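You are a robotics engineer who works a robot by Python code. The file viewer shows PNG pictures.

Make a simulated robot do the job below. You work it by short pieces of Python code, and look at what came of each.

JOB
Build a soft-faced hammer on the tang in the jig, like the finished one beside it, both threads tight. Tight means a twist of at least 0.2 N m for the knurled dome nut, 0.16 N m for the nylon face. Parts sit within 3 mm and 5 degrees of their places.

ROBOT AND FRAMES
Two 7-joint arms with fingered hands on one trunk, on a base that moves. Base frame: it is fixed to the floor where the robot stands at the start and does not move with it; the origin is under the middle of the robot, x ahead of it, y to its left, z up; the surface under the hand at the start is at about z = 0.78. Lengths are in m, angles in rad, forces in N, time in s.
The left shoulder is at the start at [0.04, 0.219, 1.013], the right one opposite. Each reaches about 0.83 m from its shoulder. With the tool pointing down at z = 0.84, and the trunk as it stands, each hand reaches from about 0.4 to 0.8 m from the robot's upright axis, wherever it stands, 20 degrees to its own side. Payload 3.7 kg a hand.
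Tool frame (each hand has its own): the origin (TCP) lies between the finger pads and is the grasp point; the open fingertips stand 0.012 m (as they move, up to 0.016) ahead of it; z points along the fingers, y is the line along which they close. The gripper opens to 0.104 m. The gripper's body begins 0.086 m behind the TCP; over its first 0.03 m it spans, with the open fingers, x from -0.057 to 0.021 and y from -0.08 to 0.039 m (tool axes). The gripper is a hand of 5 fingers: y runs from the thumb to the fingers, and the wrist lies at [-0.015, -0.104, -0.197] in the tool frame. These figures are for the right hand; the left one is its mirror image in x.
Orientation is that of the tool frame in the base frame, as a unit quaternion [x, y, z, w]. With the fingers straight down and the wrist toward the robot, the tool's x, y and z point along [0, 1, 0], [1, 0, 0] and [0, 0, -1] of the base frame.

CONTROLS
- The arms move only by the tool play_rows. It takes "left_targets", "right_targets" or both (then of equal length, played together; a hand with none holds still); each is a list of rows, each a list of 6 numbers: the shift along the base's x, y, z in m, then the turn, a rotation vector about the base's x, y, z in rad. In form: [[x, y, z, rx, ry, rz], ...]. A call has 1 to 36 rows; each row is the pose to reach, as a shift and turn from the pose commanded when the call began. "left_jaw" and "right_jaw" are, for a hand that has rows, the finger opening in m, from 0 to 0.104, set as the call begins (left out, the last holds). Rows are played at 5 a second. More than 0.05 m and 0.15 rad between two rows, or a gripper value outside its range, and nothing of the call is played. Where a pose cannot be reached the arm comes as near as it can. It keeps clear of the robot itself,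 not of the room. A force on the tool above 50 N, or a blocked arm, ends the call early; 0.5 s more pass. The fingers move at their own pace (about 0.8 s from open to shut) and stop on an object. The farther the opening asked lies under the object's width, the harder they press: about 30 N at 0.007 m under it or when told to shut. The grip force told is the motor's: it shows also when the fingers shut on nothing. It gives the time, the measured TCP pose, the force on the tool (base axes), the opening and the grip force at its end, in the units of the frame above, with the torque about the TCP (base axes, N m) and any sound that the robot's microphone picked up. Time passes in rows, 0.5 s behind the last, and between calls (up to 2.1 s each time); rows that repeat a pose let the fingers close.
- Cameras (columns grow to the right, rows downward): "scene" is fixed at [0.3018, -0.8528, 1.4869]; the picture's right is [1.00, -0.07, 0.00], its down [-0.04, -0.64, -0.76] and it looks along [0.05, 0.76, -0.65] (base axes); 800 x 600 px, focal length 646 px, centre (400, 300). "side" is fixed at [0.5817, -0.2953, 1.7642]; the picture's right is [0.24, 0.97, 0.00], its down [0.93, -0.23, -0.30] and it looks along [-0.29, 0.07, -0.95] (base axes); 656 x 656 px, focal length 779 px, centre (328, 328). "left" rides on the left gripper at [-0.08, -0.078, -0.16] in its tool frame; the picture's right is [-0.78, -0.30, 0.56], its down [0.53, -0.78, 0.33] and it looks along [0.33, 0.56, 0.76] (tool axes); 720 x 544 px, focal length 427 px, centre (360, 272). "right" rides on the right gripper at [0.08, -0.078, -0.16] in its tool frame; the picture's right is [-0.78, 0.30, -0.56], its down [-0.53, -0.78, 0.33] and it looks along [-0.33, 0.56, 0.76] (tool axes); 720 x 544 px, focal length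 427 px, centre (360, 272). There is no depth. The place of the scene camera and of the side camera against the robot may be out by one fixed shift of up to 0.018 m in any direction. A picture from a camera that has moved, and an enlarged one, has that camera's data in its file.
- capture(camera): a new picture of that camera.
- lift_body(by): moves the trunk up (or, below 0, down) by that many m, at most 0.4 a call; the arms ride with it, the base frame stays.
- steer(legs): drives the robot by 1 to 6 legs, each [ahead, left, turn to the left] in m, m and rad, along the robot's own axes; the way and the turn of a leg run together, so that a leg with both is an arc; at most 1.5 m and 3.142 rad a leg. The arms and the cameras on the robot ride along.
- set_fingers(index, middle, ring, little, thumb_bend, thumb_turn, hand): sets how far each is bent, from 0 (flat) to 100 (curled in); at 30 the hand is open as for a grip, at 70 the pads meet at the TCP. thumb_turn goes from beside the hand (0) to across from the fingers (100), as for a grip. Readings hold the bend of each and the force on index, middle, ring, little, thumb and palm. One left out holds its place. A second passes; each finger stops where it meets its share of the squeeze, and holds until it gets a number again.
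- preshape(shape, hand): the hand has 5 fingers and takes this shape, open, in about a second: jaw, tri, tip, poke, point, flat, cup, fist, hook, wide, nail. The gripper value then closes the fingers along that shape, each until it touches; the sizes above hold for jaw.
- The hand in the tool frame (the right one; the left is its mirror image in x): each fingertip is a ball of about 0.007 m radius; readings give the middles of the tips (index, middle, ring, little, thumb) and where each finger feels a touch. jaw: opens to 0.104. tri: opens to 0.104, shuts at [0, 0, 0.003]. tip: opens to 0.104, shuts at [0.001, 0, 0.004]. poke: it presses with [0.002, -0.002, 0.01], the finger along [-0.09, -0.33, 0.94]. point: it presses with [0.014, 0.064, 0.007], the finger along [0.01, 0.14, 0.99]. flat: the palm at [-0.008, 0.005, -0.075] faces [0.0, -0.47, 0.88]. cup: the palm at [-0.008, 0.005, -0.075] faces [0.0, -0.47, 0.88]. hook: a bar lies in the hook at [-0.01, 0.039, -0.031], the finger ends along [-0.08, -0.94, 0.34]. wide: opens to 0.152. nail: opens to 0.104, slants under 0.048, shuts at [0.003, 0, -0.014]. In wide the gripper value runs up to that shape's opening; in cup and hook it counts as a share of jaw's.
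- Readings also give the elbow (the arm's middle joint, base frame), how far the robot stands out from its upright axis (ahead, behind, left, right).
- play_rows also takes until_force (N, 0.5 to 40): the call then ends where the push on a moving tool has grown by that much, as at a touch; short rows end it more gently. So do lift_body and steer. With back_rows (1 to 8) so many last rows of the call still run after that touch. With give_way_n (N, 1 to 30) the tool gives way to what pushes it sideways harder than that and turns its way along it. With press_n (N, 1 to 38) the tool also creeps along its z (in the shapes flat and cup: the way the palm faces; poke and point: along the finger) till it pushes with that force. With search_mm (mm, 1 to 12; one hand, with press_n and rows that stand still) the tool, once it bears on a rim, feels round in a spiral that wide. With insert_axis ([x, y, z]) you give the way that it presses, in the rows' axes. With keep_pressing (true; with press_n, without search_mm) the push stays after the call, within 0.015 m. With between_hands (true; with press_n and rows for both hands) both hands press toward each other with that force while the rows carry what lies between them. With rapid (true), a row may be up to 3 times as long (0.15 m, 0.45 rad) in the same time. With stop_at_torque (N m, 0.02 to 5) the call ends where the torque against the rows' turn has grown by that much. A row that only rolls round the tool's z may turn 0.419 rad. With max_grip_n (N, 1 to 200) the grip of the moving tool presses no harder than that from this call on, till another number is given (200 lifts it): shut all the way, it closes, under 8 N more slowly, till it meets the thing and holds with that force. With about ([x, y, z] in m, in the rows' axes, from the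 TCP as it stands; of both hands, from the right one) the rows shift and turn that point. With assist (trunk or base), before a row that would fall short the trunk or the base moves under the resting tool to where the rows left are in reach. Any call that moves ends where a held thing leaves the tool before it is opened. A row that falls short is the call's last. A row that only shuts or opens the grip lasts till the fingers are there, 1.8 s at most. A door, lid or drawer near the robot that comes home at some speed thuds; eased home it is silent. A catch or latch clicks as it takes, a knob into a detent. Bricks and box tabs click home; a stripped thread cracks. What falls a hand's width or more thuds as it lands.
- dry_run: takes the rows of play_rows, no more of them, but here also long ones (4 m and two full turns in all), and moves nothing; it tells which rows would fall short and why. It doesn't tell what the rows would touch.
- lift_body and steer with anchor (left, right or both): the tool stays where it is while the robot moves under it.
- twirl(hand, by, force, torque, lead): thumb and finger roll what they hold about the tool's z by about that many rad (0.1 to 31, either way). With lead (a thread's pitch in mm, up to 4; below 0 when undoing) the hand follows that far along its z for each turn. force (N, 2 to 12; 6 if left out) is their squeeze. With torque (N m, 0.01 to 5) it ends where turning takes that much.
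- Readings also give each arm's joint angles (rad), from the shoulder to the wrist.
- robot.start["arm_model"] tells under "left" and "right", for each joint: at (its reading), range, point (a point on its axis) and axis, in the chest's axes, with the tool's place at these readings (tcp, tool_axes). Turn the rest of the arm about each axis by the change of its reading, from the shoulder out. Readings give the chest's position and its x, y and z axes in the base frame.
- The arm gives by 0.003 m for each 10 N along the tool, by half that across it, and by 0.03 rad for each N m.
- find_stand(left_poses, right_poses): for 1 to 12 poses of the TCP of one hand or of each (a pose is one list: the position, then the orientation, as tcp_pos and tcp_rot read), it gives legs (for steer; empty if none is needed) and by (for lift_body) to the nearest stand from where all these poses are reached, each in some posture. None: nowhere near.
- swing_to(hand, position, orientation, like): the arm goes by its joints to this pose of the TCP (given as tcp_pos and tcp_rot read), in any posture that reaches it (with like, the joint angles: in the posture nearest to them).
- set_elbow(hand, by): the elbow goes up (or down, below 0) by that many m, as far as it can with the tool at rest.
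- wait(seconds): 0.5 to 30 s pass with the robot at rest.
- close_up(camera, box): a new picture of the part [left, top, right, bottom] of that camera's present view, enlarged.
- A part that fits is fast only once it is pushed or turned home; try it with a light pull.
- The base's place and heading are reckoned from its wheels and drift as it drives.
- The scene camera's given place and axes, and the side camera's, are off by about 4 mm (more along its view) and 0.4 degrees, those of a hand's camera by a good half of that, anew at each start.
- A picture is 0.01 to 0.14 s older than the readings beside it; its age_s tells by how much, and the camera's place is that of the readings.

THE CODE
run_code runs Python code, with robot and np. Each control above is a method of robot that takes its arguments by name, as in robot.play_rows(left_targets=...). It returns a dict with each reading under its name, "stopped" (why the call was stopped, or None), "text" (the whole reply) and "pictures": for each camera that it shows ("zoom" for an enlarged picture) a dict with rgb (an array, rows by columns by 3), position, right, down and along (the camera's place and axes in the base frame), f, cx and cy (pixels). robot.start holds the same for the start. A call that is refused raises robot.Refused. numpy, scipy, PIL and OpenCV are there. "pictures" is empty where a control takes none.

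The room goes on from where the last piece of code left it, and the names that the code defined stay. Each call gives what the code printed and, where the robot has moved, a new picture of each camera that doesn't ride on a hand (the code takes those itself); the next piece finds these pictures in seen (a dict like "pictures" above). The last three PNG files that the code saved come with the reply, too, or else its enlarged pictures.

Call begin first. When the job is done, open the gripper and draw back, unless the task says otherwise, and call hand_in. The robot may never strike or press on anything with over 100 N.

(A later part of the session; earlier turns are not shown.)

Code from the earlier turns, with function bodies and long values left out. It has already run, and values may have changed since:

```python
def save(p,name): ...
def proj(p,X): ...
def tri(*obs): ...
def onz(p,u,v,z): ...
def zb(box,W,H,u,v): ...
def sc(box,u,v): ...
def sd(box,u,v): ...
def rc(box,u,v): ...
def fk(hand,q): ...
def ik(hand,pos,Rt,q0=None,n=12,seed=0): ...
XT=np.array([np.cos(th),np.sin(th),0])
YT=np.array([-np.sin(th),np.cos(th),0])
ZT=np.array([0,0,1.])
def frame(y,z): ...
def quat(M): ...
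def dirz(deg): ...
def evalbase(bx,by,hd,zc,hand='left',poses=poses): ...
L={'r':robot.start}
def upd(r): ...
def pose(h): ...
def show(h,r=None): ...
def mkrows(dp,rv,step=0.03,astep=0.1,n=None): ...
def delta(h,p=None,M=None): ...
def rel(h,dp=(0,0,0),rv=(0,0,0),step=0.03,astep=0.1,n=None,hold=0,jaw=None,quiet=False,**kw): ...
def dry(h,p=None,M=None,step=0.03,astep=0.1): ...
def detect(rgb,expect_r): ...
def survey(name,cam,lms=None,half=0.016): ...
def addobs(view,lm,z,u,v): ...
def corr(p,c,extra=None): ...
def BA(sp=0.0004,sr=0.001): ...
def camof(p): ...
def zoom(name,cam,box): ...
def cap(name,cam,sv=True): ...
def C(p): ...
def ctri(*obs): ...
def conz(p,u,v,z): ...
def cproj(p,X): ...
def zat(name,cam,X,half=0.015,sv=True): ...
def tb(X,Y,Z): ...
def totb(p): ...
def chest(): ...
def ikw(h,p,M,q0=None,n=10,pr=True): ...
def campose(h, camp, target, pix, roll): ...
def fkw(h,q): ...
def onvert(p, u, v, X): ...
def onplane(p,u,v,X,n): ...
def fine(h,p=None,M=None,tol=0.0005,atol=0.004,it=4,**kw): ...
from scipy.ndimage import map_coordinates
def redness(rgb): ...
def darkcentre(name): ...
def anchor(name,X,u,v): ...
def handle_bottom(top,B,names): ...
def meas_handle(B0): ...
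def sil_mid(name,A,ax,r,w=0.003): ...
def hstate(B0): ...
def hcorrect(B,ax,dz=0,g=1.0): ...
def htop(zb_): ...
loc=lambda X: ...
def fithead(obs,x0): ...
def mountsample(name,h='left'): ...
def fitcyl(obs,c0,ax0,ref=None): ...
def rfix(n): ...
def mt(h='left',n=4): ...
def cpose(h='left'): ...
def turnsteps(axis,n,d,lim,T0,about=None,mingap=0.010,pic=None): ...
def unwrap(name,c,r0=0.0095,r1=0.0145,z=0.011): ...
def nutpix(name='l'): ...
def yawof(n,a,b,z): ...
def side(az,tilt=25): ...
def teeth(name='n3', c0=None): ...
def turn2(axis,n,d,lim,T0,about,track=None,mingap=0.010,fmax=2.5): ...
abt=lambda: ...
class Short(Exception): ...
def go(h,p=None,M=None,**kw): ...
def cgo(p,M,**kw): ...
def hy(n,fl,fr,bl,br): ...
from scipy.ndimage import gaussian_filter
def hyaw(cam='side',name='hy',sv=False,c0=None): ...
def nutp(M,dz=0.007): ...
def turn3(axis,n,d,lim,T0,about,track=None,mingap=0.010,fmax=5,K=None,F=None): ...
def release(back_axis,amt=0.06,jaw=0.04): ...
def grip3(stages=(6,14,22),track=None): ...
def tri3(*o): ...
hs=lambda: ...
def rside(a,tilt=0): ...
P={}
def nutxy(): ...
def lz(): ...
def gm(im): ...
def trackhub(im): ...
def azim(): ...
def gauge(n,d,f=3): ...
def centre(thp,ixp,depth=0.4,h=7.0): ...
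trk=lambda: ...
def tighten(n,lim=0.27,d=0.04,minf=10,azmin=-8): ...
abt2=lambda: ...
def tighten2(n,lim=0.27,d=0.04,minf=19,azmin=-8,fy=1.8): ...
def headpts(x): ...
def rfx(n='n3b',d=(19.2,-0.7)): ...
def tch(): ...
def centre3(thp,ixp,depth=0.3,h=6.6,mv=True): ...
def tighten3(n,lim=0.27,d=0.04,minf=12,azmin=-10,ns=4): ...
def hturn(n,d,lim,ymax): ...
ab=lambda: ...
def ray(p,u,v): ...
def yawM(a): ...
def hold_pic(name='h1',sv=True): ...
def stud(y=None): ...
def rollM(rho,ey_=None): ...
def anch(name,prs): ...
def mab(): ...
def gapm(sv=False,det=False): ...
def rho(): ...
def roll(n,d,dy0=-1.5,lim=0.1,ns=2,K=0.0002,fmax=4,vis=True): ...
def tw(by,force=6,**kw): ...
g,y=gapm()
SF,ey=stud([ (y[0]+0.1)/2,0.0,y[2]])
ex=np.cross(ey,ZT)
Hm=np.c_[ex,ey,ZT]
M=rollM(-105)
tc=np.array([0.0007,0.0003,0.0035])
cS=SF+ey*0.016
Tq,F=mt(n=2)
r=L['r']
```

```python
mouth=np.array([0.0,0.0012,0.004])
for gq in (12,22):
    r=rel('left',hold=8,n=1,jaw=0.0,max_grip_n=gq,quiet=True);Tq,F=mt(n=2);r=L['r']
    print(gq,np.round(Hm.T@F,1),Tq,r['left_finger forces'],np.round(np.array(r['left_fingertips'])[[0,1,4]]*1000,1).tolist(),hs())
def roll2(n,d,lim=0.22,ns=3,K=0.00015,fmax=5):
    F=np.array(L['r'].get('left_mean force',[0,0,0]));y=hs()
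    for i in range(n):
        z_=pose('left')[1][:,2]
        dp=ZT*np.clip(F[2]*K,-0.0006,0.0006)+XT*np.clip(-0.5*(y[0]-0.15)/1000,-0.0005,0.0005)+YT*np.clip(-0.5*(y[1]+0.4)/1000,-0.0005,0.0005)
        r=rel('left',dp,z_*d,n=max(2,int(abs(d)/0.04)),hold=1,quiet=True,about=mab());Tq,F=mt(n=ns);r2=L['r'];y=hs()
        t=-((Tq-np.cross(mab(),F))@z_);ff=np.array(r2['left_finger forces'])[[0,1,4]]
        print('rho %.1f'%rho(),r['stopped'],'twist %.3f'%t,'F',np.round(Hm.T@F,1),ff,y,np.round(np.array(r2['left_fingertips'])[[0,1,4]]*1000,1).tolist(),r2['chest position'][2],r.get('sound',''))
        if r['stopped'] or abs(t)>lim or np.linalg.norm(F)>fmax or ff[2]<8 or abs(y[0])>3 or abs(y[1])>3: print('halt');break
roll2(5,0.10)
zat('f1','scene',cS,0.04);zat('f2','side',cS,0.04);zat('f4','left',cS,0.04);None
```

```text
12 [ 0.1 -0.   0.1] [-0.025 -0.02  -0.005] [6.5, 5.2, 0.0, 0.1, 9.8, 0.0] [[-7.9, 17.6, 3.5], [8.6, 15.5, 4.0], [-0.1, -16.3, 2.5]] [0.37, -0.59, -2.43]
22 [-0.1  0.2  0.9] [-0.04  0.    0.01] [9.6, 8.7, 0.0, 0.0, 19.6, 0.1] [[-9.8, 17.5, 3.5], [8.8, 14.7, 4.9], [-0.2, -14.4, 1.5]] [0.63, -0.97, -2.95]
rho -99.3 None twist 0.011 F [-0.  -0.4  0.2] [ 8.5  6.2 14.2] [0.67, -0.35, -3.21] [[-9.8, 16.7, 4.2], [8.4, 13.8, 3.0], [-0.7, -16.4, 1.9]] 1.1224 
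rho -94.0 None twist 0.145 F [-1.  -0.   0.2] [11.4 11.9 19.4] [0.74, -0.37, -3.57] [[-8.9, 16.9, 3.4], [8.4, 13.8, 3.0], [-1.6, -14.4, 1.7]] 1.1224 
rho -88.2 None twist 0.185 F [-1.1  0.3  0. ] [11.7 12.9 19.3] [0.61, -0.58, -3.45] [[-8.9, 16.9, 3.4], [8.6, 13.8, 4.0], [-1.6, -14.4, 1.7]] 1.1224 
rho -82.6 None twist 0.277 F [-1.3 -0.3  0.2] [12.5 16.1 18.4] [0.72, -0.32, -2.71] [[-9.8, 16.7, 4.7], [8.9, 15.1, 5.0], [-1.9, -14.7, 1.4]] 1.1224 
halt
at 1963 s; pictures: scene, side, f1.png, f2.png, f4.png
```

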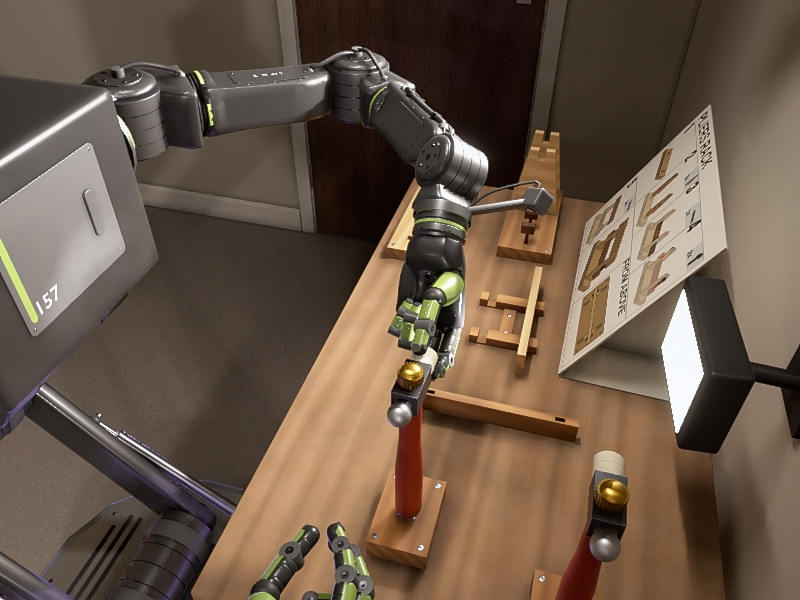

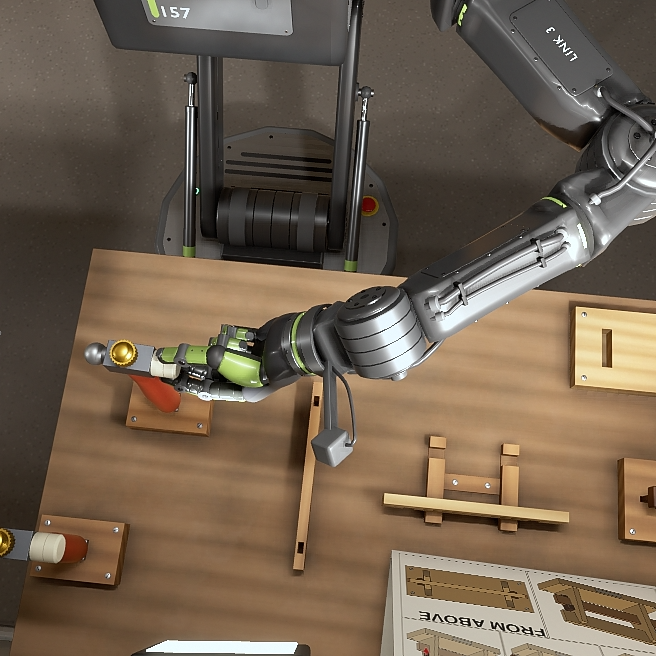

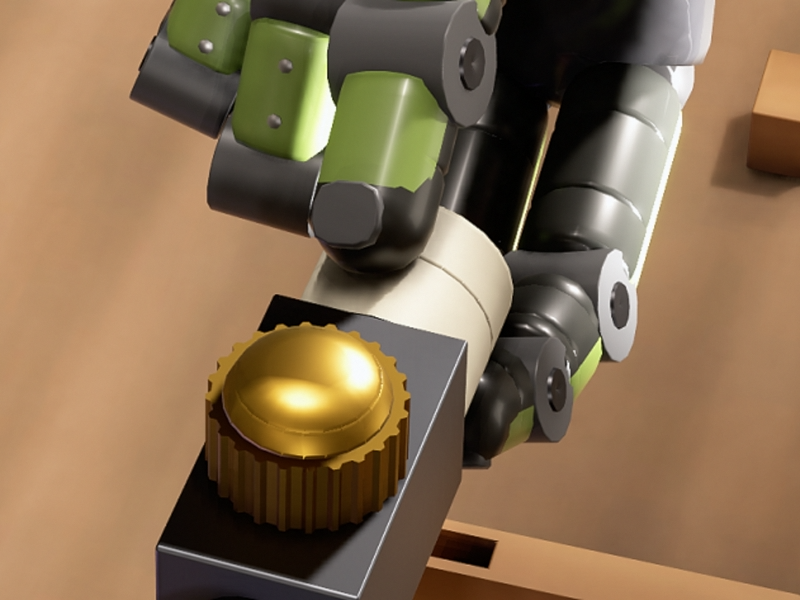

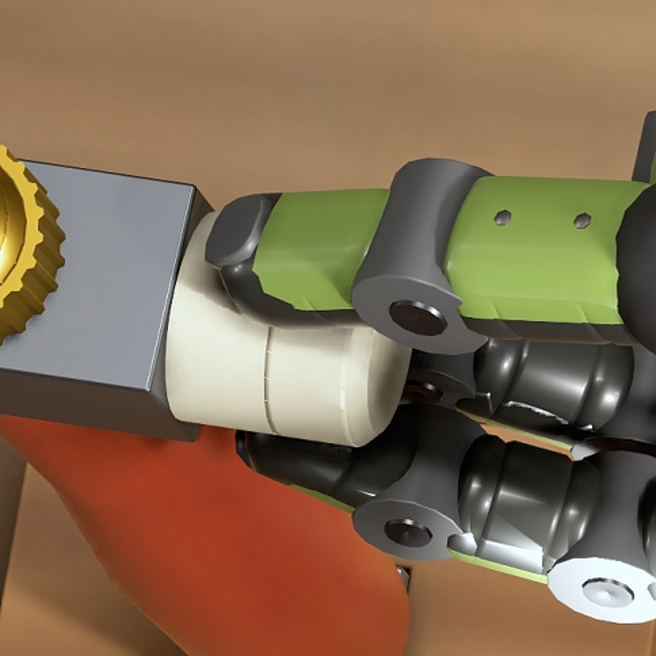

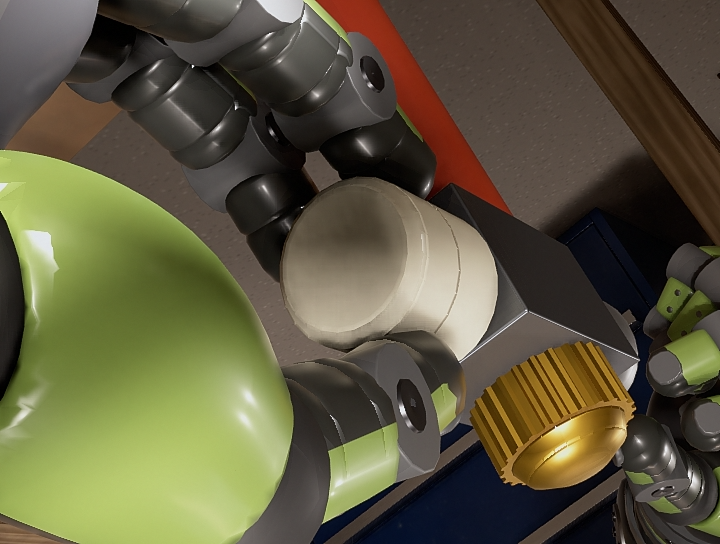

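```python
P['g_before']=P['g2']
z_=pose('left')[1][:,2]
for i in range(2):
    Tq,F=mt(n=6);print('twist %.3f'%(-((Tq-np.cross(mab(),F))@z_)),np.round(Hm.T@F,2),L['r']['left_finger forces'],L['r']['left_touch'])
print([k for k in L['r'] if 'sound' in k or 'heard' in k])
save(P['g_before'],'gb.png');zat('ga','side',SF+ey*0.008,0.03);zat('f3','right',SF+ey*0.008,0.04);None
```

```text
twist 0.287 [-1.17 -0.46 -0.03] [14.0, 15.9, 0.1, 0.1, 18.4, 0.0] [[-0.0091, 0.0149, 0.0032], [0.0046, 0.0122, 0.0079], None, None, [-0.0011, -0.01, 0.0023]]
twist 0.201 [-0.97 -0.63 -0.1 ] [16.1, 19.3, 0.0, 0.0, 17.5, 0.0] [[-0.0055, 0.014, 0.0034], [0.0058, 0.0122, 0.0069], None, None, [0.0008, -0.0094, 0.0035]]
[]
at 1970 s; pictures: scene, side, gb.png, ga.png, f3.png
```

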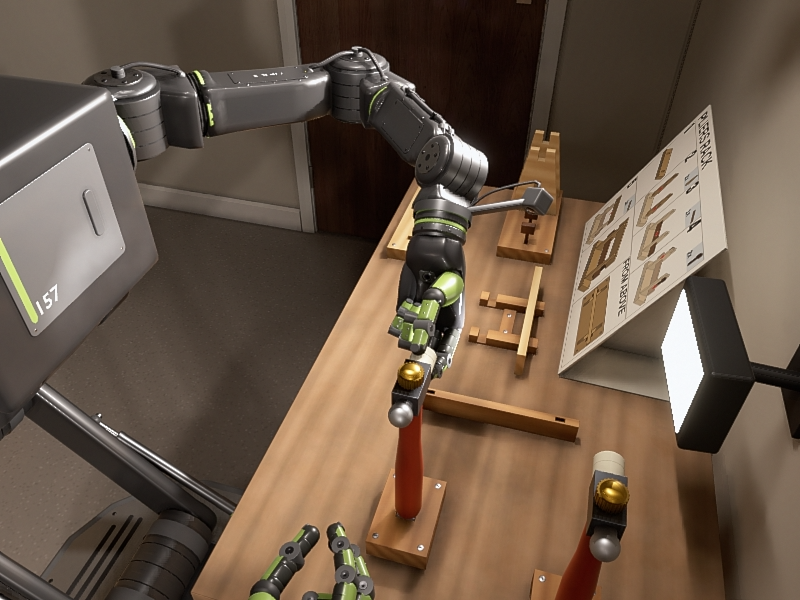

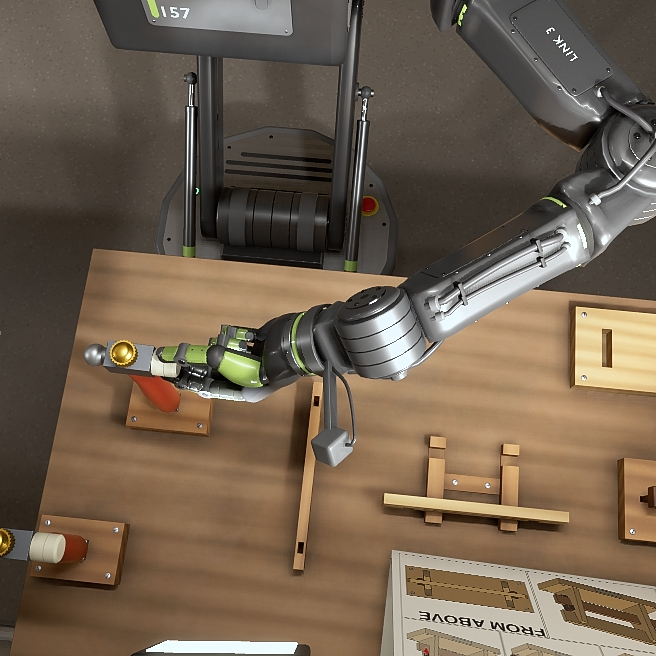

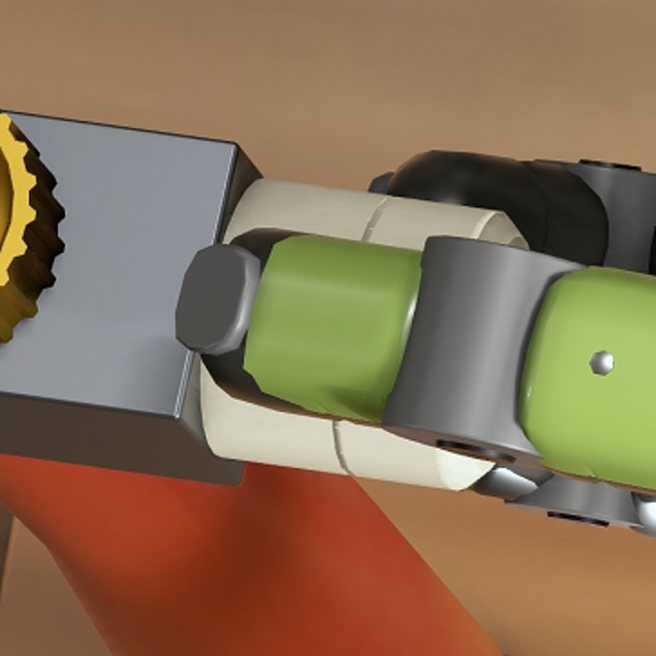

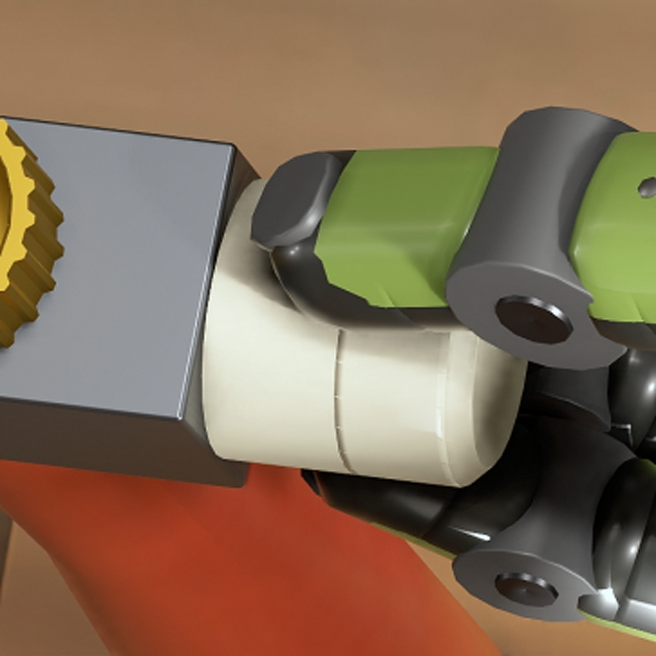

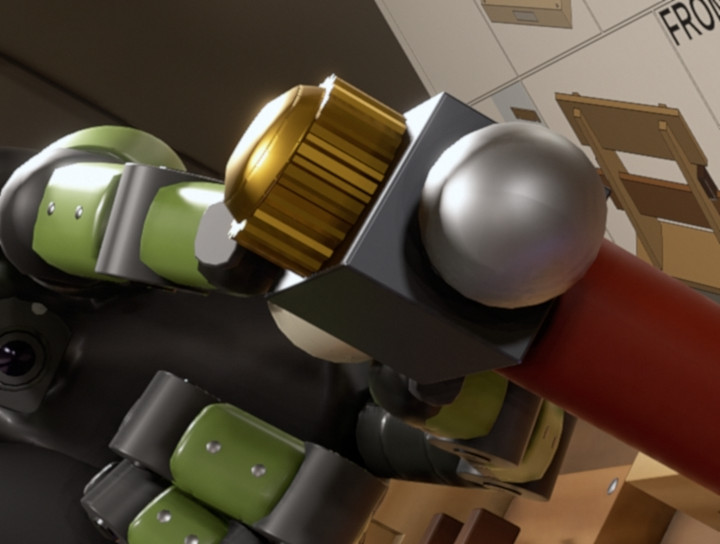

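```python
z_=pose('left')[1][:,2]
rel('left',[0,0,0],-z_*0.13,n=4,hold=1,quiet=True,about=mab());print(mt(n=1))
rel('left',hold=5,n=1,jaw=0.0,max_grip_n=6,quiet=True);print(hs())
rel('left',hold=5,n=1,jaw=0.042,quiet=True);print(hs())
rel('left',ey*0.024,step=0.004,until_force=2,hold=1)
print(gapm())
zat('ga','side',SF+ey*0.013,0.018);zat('f1','scene',SF+ey*0.012,0.02);None
```

```text
(array([ 0.14,  0.14, -0.05]), array([-0.74, -0.15, -0.26]))
[0.29, -1.13, -1.95]
[0.67, -0.08, -2.1]
left t 1977.0 stop: None | pos [ 0.3652 -0.3722  1.0159] rot [0.142, 0.695, -0.692, -0.132] F [0.5, 0.3, -0.3] Tq [0.01, 0.02, 0.03] gap 0.0428 grip 0.1 ff [0.0, 0.0, 0.1, 0.0, 0.1, 0.0] q [1.489, 0.801, -1.454, 1.665, 2.222, -0.998, 2.178] elb [0.2994, 0.0848, 1.1082]
(0.35, [0.54, 0.12, -2.1])
at 1977 s; pictures: scene, side, ga.png, f1.png
```

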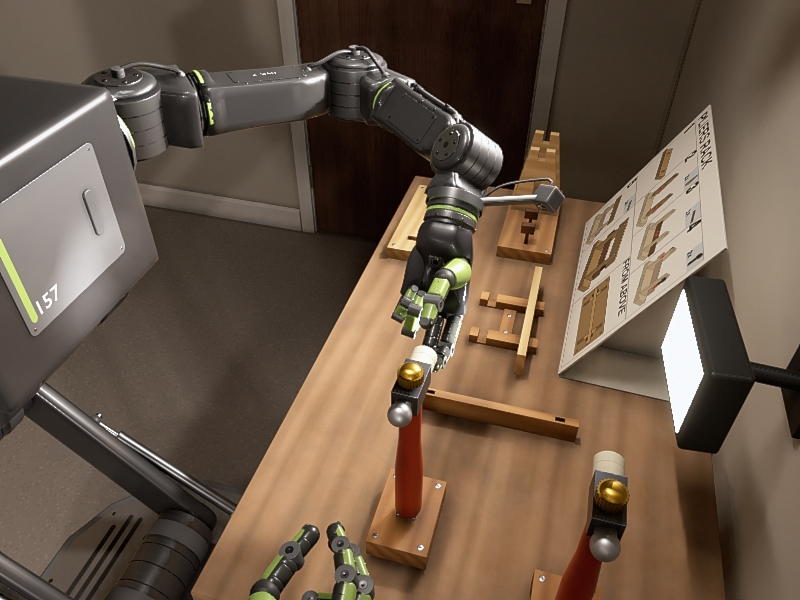

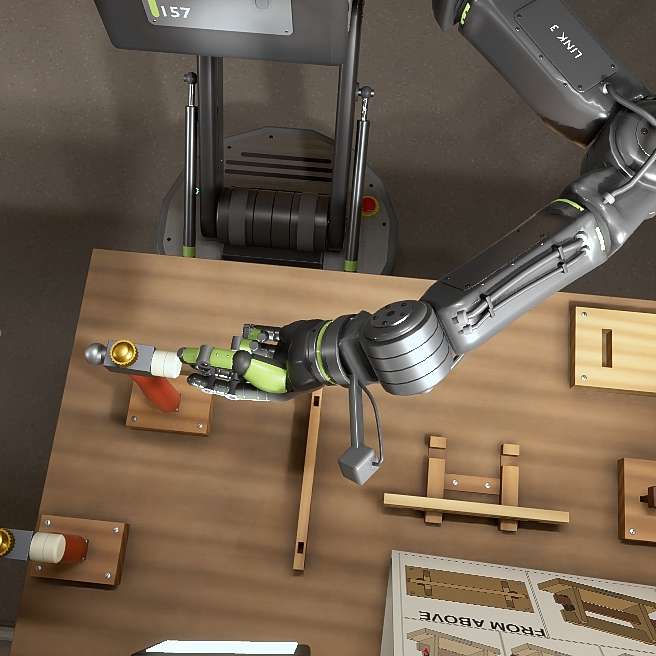

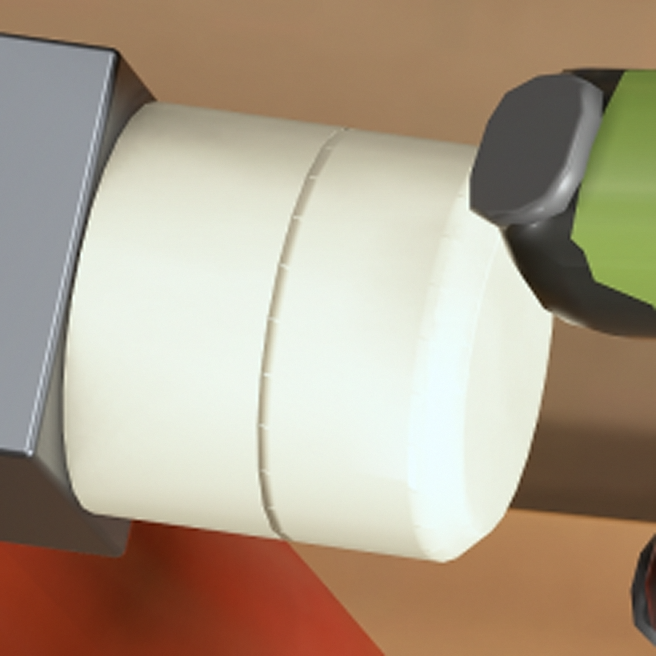

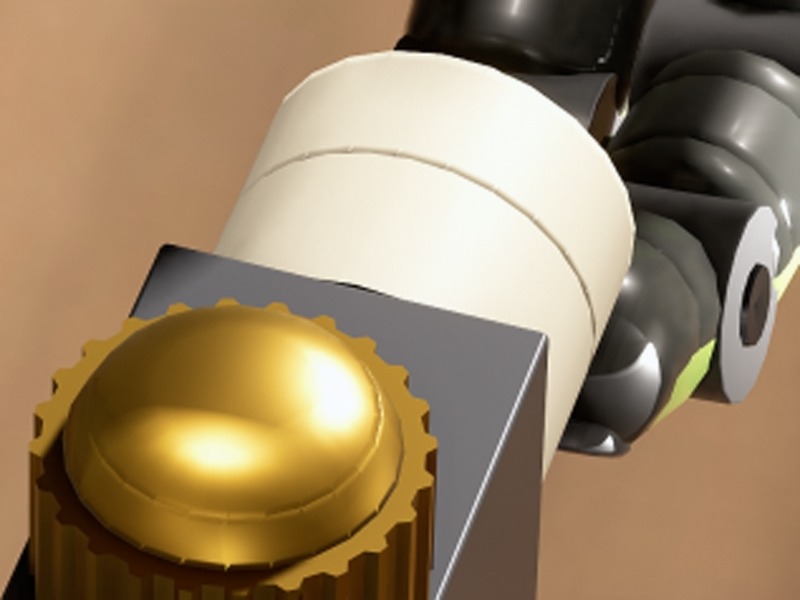

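```python
def ticks(name=None,y=None,rng=(-45,75),pr=False):
    if name is None:
        y=hyaw('side',name='hy2')[0];zat('tk','side',SF+ey*0.013,0.018,sv=False);name='tk'
    hf_=headpts(y);a=np.radians(y[2]);e=-np.sin(a)*XT+np.cos(a)*YT;x_=np.cross(e,ZT);c=hf_(0,26,-13);p=C(name);im=np.asarray(P[name]['rgb']).astype(float).mean(2)
    ph=np.radians(np.arange(rng[0],rng[1],0.25));ss=np.arange(10.5,14.5,0.05)/1000
    X=c+0.0129*(np.cos(ph)[:,None,None]*ZT+np.sin(ph)[:,None,None]*x_)+ss[None,:,None]*e-p['position'];zz=X@p['along']
    v=map_coordinates(im,[p['cy']+p['f']*(X@p['down'])/zz-.5,p['cx']+p['f']*(X@p['right'])/zz-.5],order=1)
    bg=np.median(v,1,keepdims=True);ok=bg[:,0]>150
    d=np.clip(bg-v,0,None);j=np.argmax(d[ok].mean(0));w=d[:,max(0,j-8):j+9].sum(1);w=w-gaussian_filter(w,20);w[~ok]=0
    pk=[np.degrees(ph[i]) for i in range(12,len(ph)-12) if ok[i-12:i+12].all() and w[i]==w[i-12:i+12].min() and w[i]<-0.5*w[ok].std()*2]
    if pr: print('groove at',ss[j]*1000,np.round(pk,1))
    Fq=(-w*np.exp(-1j*24*ph)).sum();return round(float(-np.degrees(np.angle(Fq))/24%15),1),np.round(pk,1).tolist()
print(ticks(pr=True));print(ticks('g_before',[0.14,-0.19,-2.19],rng=(40,90),pr=True),ticks('g_before',[0.14,-0.19,-2.19],rng=(-70,-15),pr=True))
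```

```text
groove at 12.500000000000028 [-33.  -18.2  -3.7  11.2  26.3  41.   55.8  71.2]
(11.8, [-33.0, -18.2, -3.7, 11.2, 26.3, 41.0, 55.8, 71.2])
groove at 12.60000000000003 [70.5]
groove at 12.60000000000003 [-33.8]
(0.6, [70.5]) (8.6, [-33.8])
at 1977 s; pictures: 5082_zoom.png, 5084_zoom.png
```

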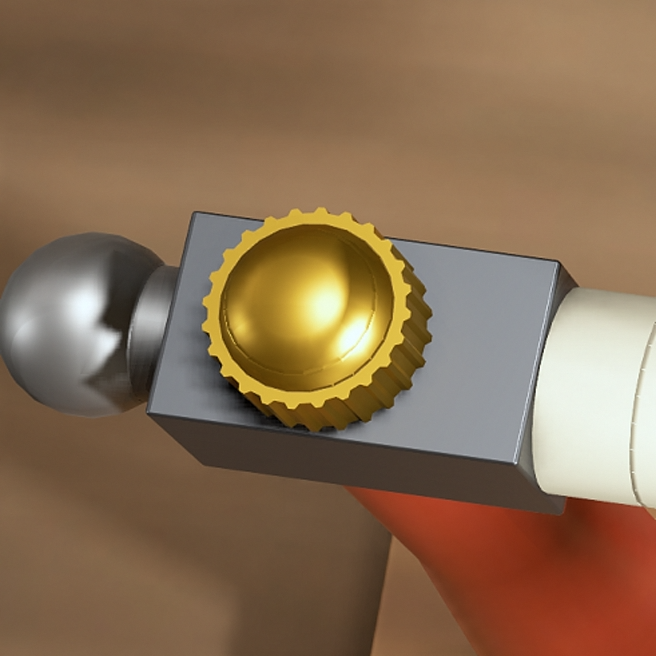

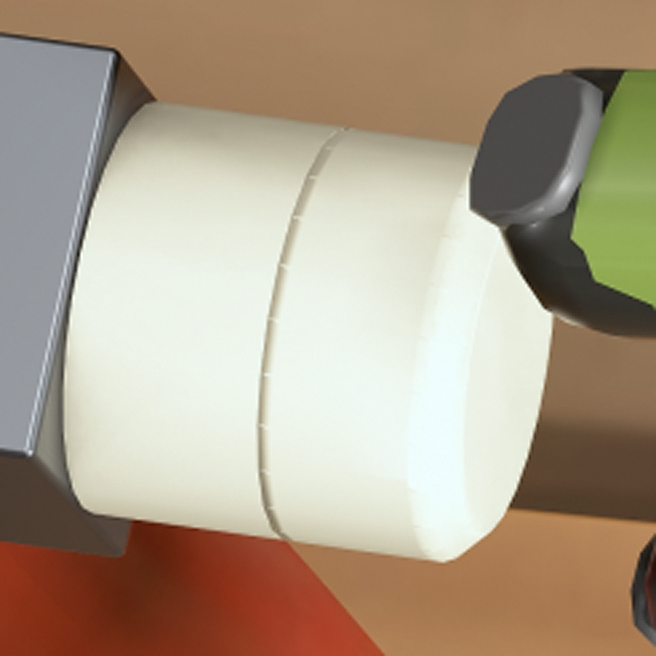

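```python
print(ticks())
pp,MM=cpose();print(np.round(MM.T@(SF+ey*0.014-pp)*1000,1),rho())
M=rollM(-85);tc=np.array([0.0,0.001,0.0035])
go('left',SF+ex*0.0004+ey*0.034-M@tc,M,astep=0.05,until_force=2,hold=1)
go('left',SF+ex*0.0004+ey*0.018-M@tc,M,step=0.003,until_force=2,hold=1)
pp,MM=cpose();print(np.round(MM.T@(SF+ey*0.0165-pp)*1000,1),rho())
zat('f1','scene',cS,0.04);zat('f2','side',cS,0.04);zat('f4','left',cS,0.04);None
```

```text
(11.8, [-33.0, -18.2, -3.7, 11.2, 26.3, 41.0, 55.8, 71.2])
[-1.8  3.2 27.6] -89.25197439217315
left t 1977.9 stop: None | pos [ 0.3666 -0.3771  1.0185] rot [-0.167, -0.685, 0.701, 0.108] F [0.5, -0.5, -0.7] Tq [0.01, 0.04, 0.0] gap 0.0428 grip 0.0 ff [0.0, 0.0, 0.0, 0.1, 0.1, 0.0] q [1.475, 0.808, -1.445, 1.689, 2.185, -0.944, 2.145] elb [0.2935, 0.0847, 1.1017]
left t 1979.5 stop: None | pos [ 0.3577 -0.3926  1.0154] rot [-0.164, -0.688, 0.699, 0.106] F [0.0, 0.5, 0.4] Tq [-0.01, 0.03, 0.01] gap 0.0428 grip 0.0 ff [0.1, 0.1, 0.1, 0.0, 0.1, 0.0] q [1.482, 0.771, -1.459, 1.696, 2.154, -0.913, 2.196] elb [0.3013, 0.0715, 1.1061]
[0.1 1.  3.5] -85.21542403483298
at 1980 s; pictures: scene, side, f1.png, f2.png, f4.png
```

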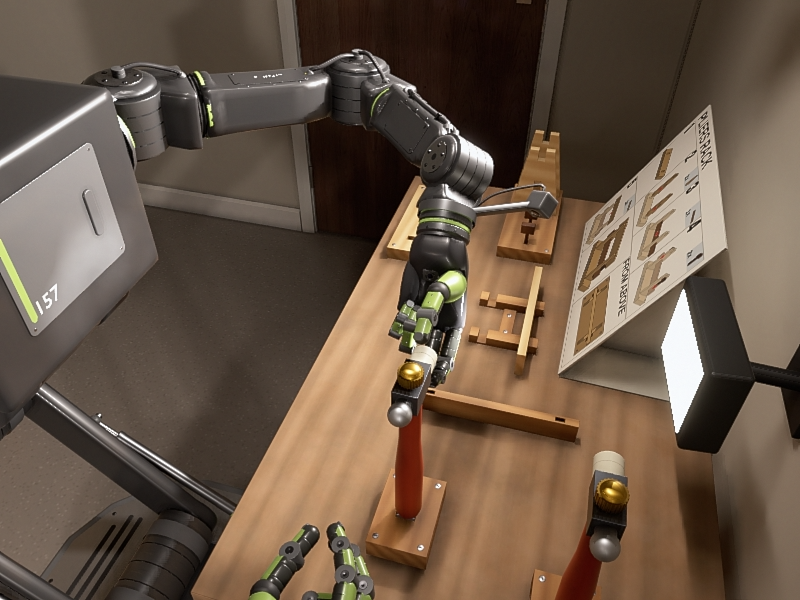

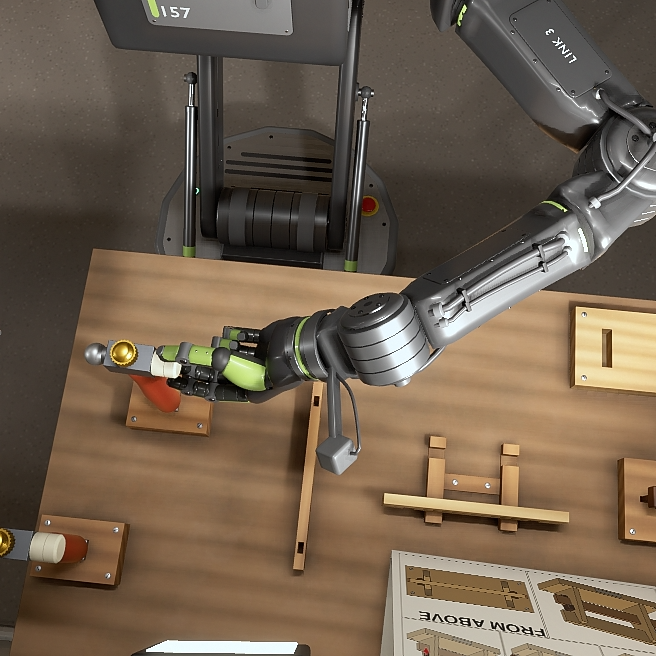

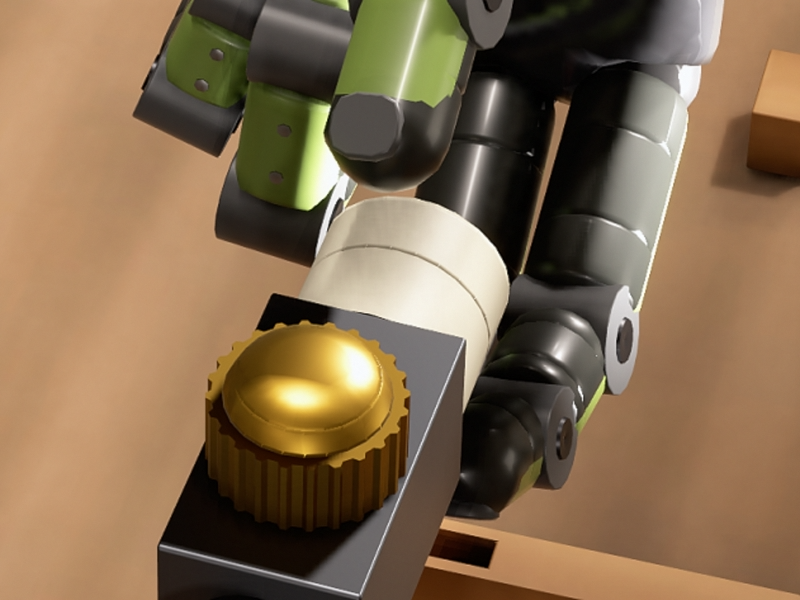

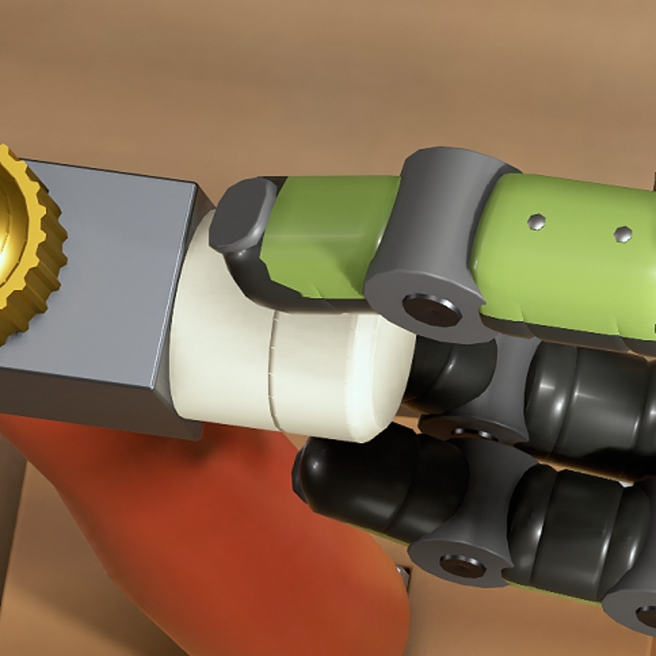

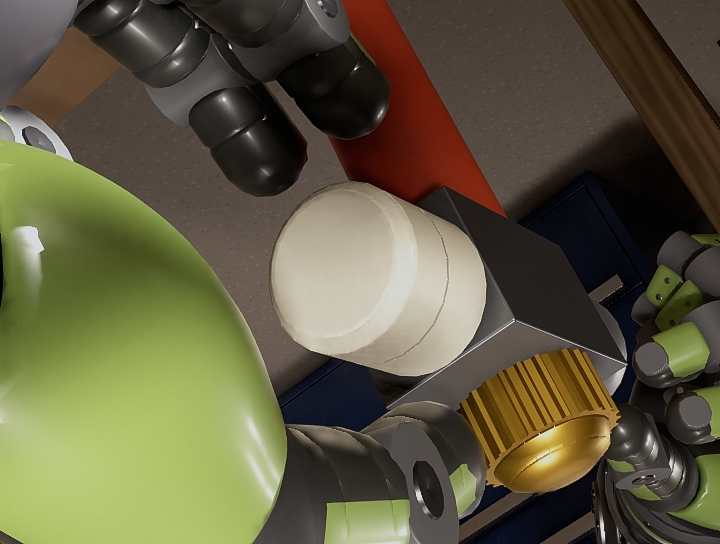

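```python
rel('left',hold=4,n=1,jaw=0.032,max_grip_n=4,quiet=True)
for gq in (4,11,18):
    r=rel('left',hold=8,n=1,jaw=0.0,max_grip_n=gq,quiet=True);Tq,F=mt(n=1);r=L['r']
    print(gq,np.round(Hm.T@F,1),Tq,r['left_finger forces'],np.round(np.array(r['left_fingertips'])[[0,1,4]]*1000,1).tolist(),hs(),ticks(rng=(20,85)))
def roll3(n,d,lim=0.24,ns=3,K=0.00015,fmax=5):
    F=np.array(L['r'].get('left_mean force',[0,0,0]));y=hs()
    for i in range(n):
        z_=pose('left')[1][:,2]
        dp=ZT*np.clip(F[2]*K,-0.0006,0.0006)+XT*np.clip(-0.4*(y[0]-0.4)/1000,-0.0005,0.0005)+YT*np.clip(-0.4*(y[1]+0.3)/1000,-0.0005,0.0005)
        r=rel('left',dp,z_*d,n=2,hold=1,quiet=True,about=mab());Tq,F=mt(n=ns);r2=L['r'];y=hs()
        t=-((Tq-np.cross(mab(),F))@z_);ff=np.array(r2['left_finger forces'])[[0,1,4]]
        print('rho %.1f'%rho(),r['stopped'],'twist %.3f'%t,'F',np.round(Hm.T@F,1),ff,y,[None if r2['left_touch'][k] is None else round(r2['left_touch'][k][2]*1000,1) for k in (0,1,4)],ticks(rng=(10,85)))
        if r['stopped'] or abs(t)>lim or np.linalg.norm(F)>fmax or ff[2]<8 or abs(y[0])>3 or abs(y[1])>3: print('halt');break
roll3(6,0.045)
zat('f1','scene',cS,0.04);zat('f2','side',cS,0.04);zat('f4','left',cS,0.04);None
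```

```text
4 [ 0.  -0.2 -0.1] [-0.01  0.01  0.  ] [1.7, 2.7, 0.1, 0.0, 3.7, 0.0] [[-8.7, 16.8, 4.1], [9.4, 15.6, 4.1], [-0.1, -17.8, 3.7]] [0.76, -0.08, -2.27] (11.5, [26.0, 40.8, 55.8, 71.0])
11 [ 0.  -0.   0.2] [ 0.03 -0.02 -0.02] [5.1, 5.0, 0.0, 0.0, 10.4, 0.1] [[-8.9, 16.0, 4.0], [8.1, 14.8, 4.4], [0.5, -15.9, 2.9]] [0.8, -0.21, -2.44] (12.3, [26.0, 41.0, 56.0, 70.2])
18 [-0.5  0.4  0.2] [0.   0.02 0.02] [9.3, 9.5, 0.1, 0.1, 18.3, 0.0] [[-8.9, 15.0, 3.9], [8.1, 14.8, 4.4], [0.5, -15.9, 2.9]] [1.08, -0.0, -2.5] (11.6, [26.0, 41.0, 56.0, 70.8])
rho -82.6 None twist 0.013 F [ 0.3 -0.4  0.2] [ 9.8  8.1 17.9] [0.23, 0.42, -2.52] [4.0, 3.4, 3.4] (12.9, [26.0, 41.2, 56.0, 71.2])
rho -80.3 None twist 0.095 F [-0.3 -0.3  0.1] [ 8.8  9.2 17.1] [-0.24, 0.25, -2.61] [3.9, 4.3, 2.9] (11.0, [26.0, 41.0, 55.8, 71.2])
rho -77.8 None twist 0.179 F [-0.5 -0.1  0.6] [ 8.6  9.9 18.7] [-0.19, 0.03, -2.59] [3.8, 4.7, 3.9] (9.1, [26.0, 41.0, 55.8, 71.2])
rho -75.3 None twist 0.219 F [-0.6  0.1  1.4] [ 7.4 11.6 18.7] [-1.03, 0.28, -2.71] [4.2, 5.1, 3.4] (9.0, [26.0, 40.8, 55.8, 71.5])
rho -72.9 None twist 0.273 F [-1.   0.6  0.7] [ 8.1 15.6 19.8] [0.11, -0.7, -3.09] [3.5, 5.1, 3.0] (10.4, [25.2, 40.2, 55.2, 70.0])
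halt
at 2000 s; pictures: scene, side, f1.png, f2.png, f4.png
```

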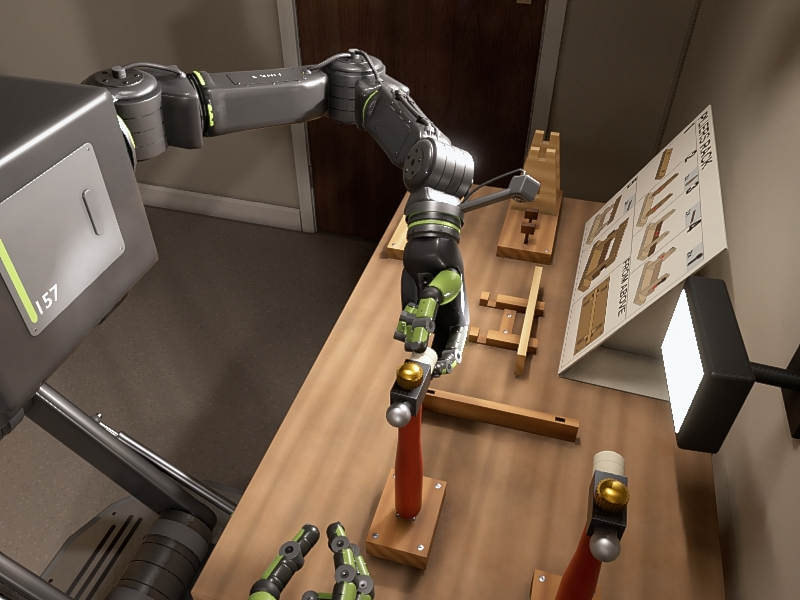

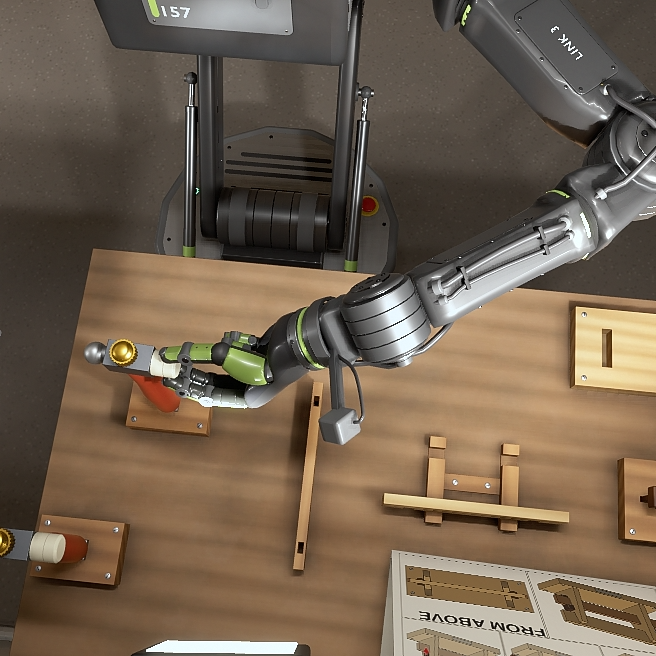

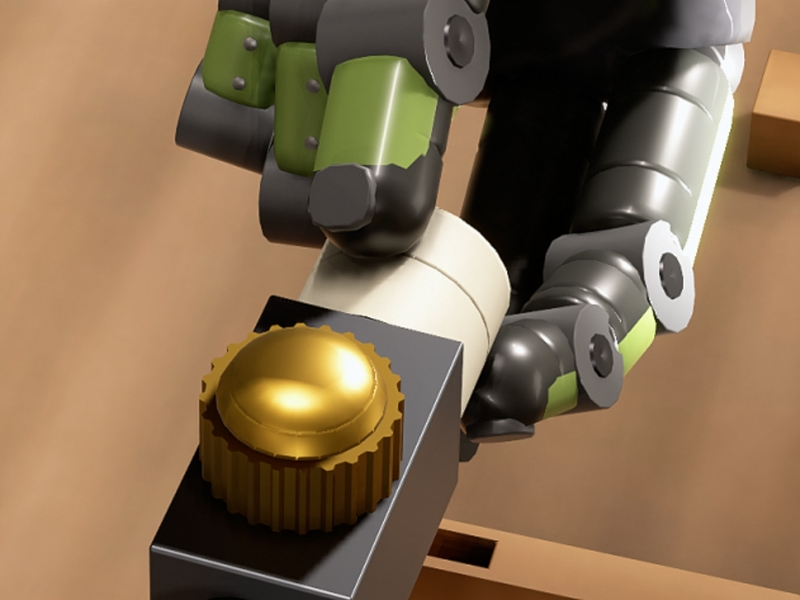

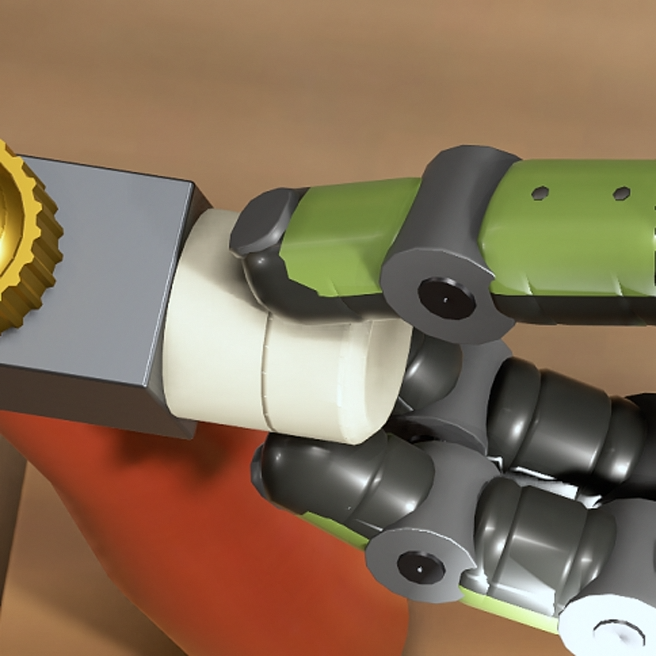

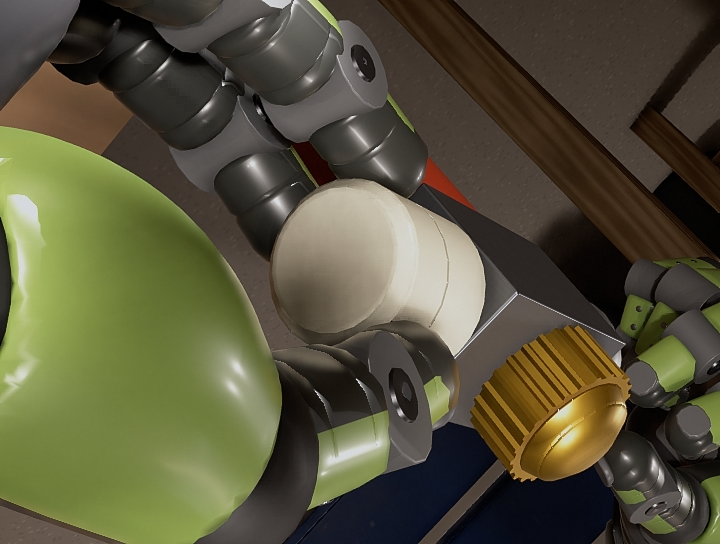

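```python
z_=pose('left')[1][:,2]
rel('left',[0,0,0],-z_*0.15,n=4,hold=1,quiet=True,about=mab());print(mt(n=1))
rel('left',hold=5,n=1,jaw=0.0,max_grip_n=6,quiet=True);print(hs())
rel('left',hold=5,n=1,jaw=0.044,quiet=True);print(hs())
rel('left',ey*0.05,step=0.005,until_force=2,hold=1)
print(gapm(det=True),ticks(),teeth())
# sample position
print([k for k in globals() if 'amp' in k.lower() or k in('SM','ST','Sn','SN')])
cap('s0','scene');cap('s1','side');cap('lc','left');None
```

```text
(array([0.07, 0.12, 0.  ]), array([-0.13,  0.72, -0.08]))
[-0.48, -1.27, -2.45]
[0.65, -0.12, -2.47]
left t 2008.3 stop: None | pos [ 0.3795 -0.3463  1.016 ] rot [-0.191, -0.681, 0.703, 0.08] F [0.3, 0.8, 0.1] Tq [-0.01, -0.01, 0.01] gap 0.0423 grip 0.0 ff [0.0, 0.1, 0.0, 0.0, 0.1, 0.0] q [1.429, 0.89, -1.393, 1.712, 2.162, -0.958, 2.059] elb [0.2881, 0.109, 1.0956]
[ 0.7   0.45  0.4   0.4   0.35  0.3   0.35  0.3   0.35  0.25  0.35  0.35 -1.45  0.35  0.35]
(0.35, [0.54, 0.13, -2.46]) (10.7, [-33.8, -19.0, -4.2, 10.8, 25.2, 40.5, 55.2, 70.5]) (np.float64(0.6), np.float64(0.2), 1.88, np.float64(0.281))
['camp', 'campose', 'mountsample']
at 2008 s; pictures: scene, side, s0.png, s1.png, lc.png
```

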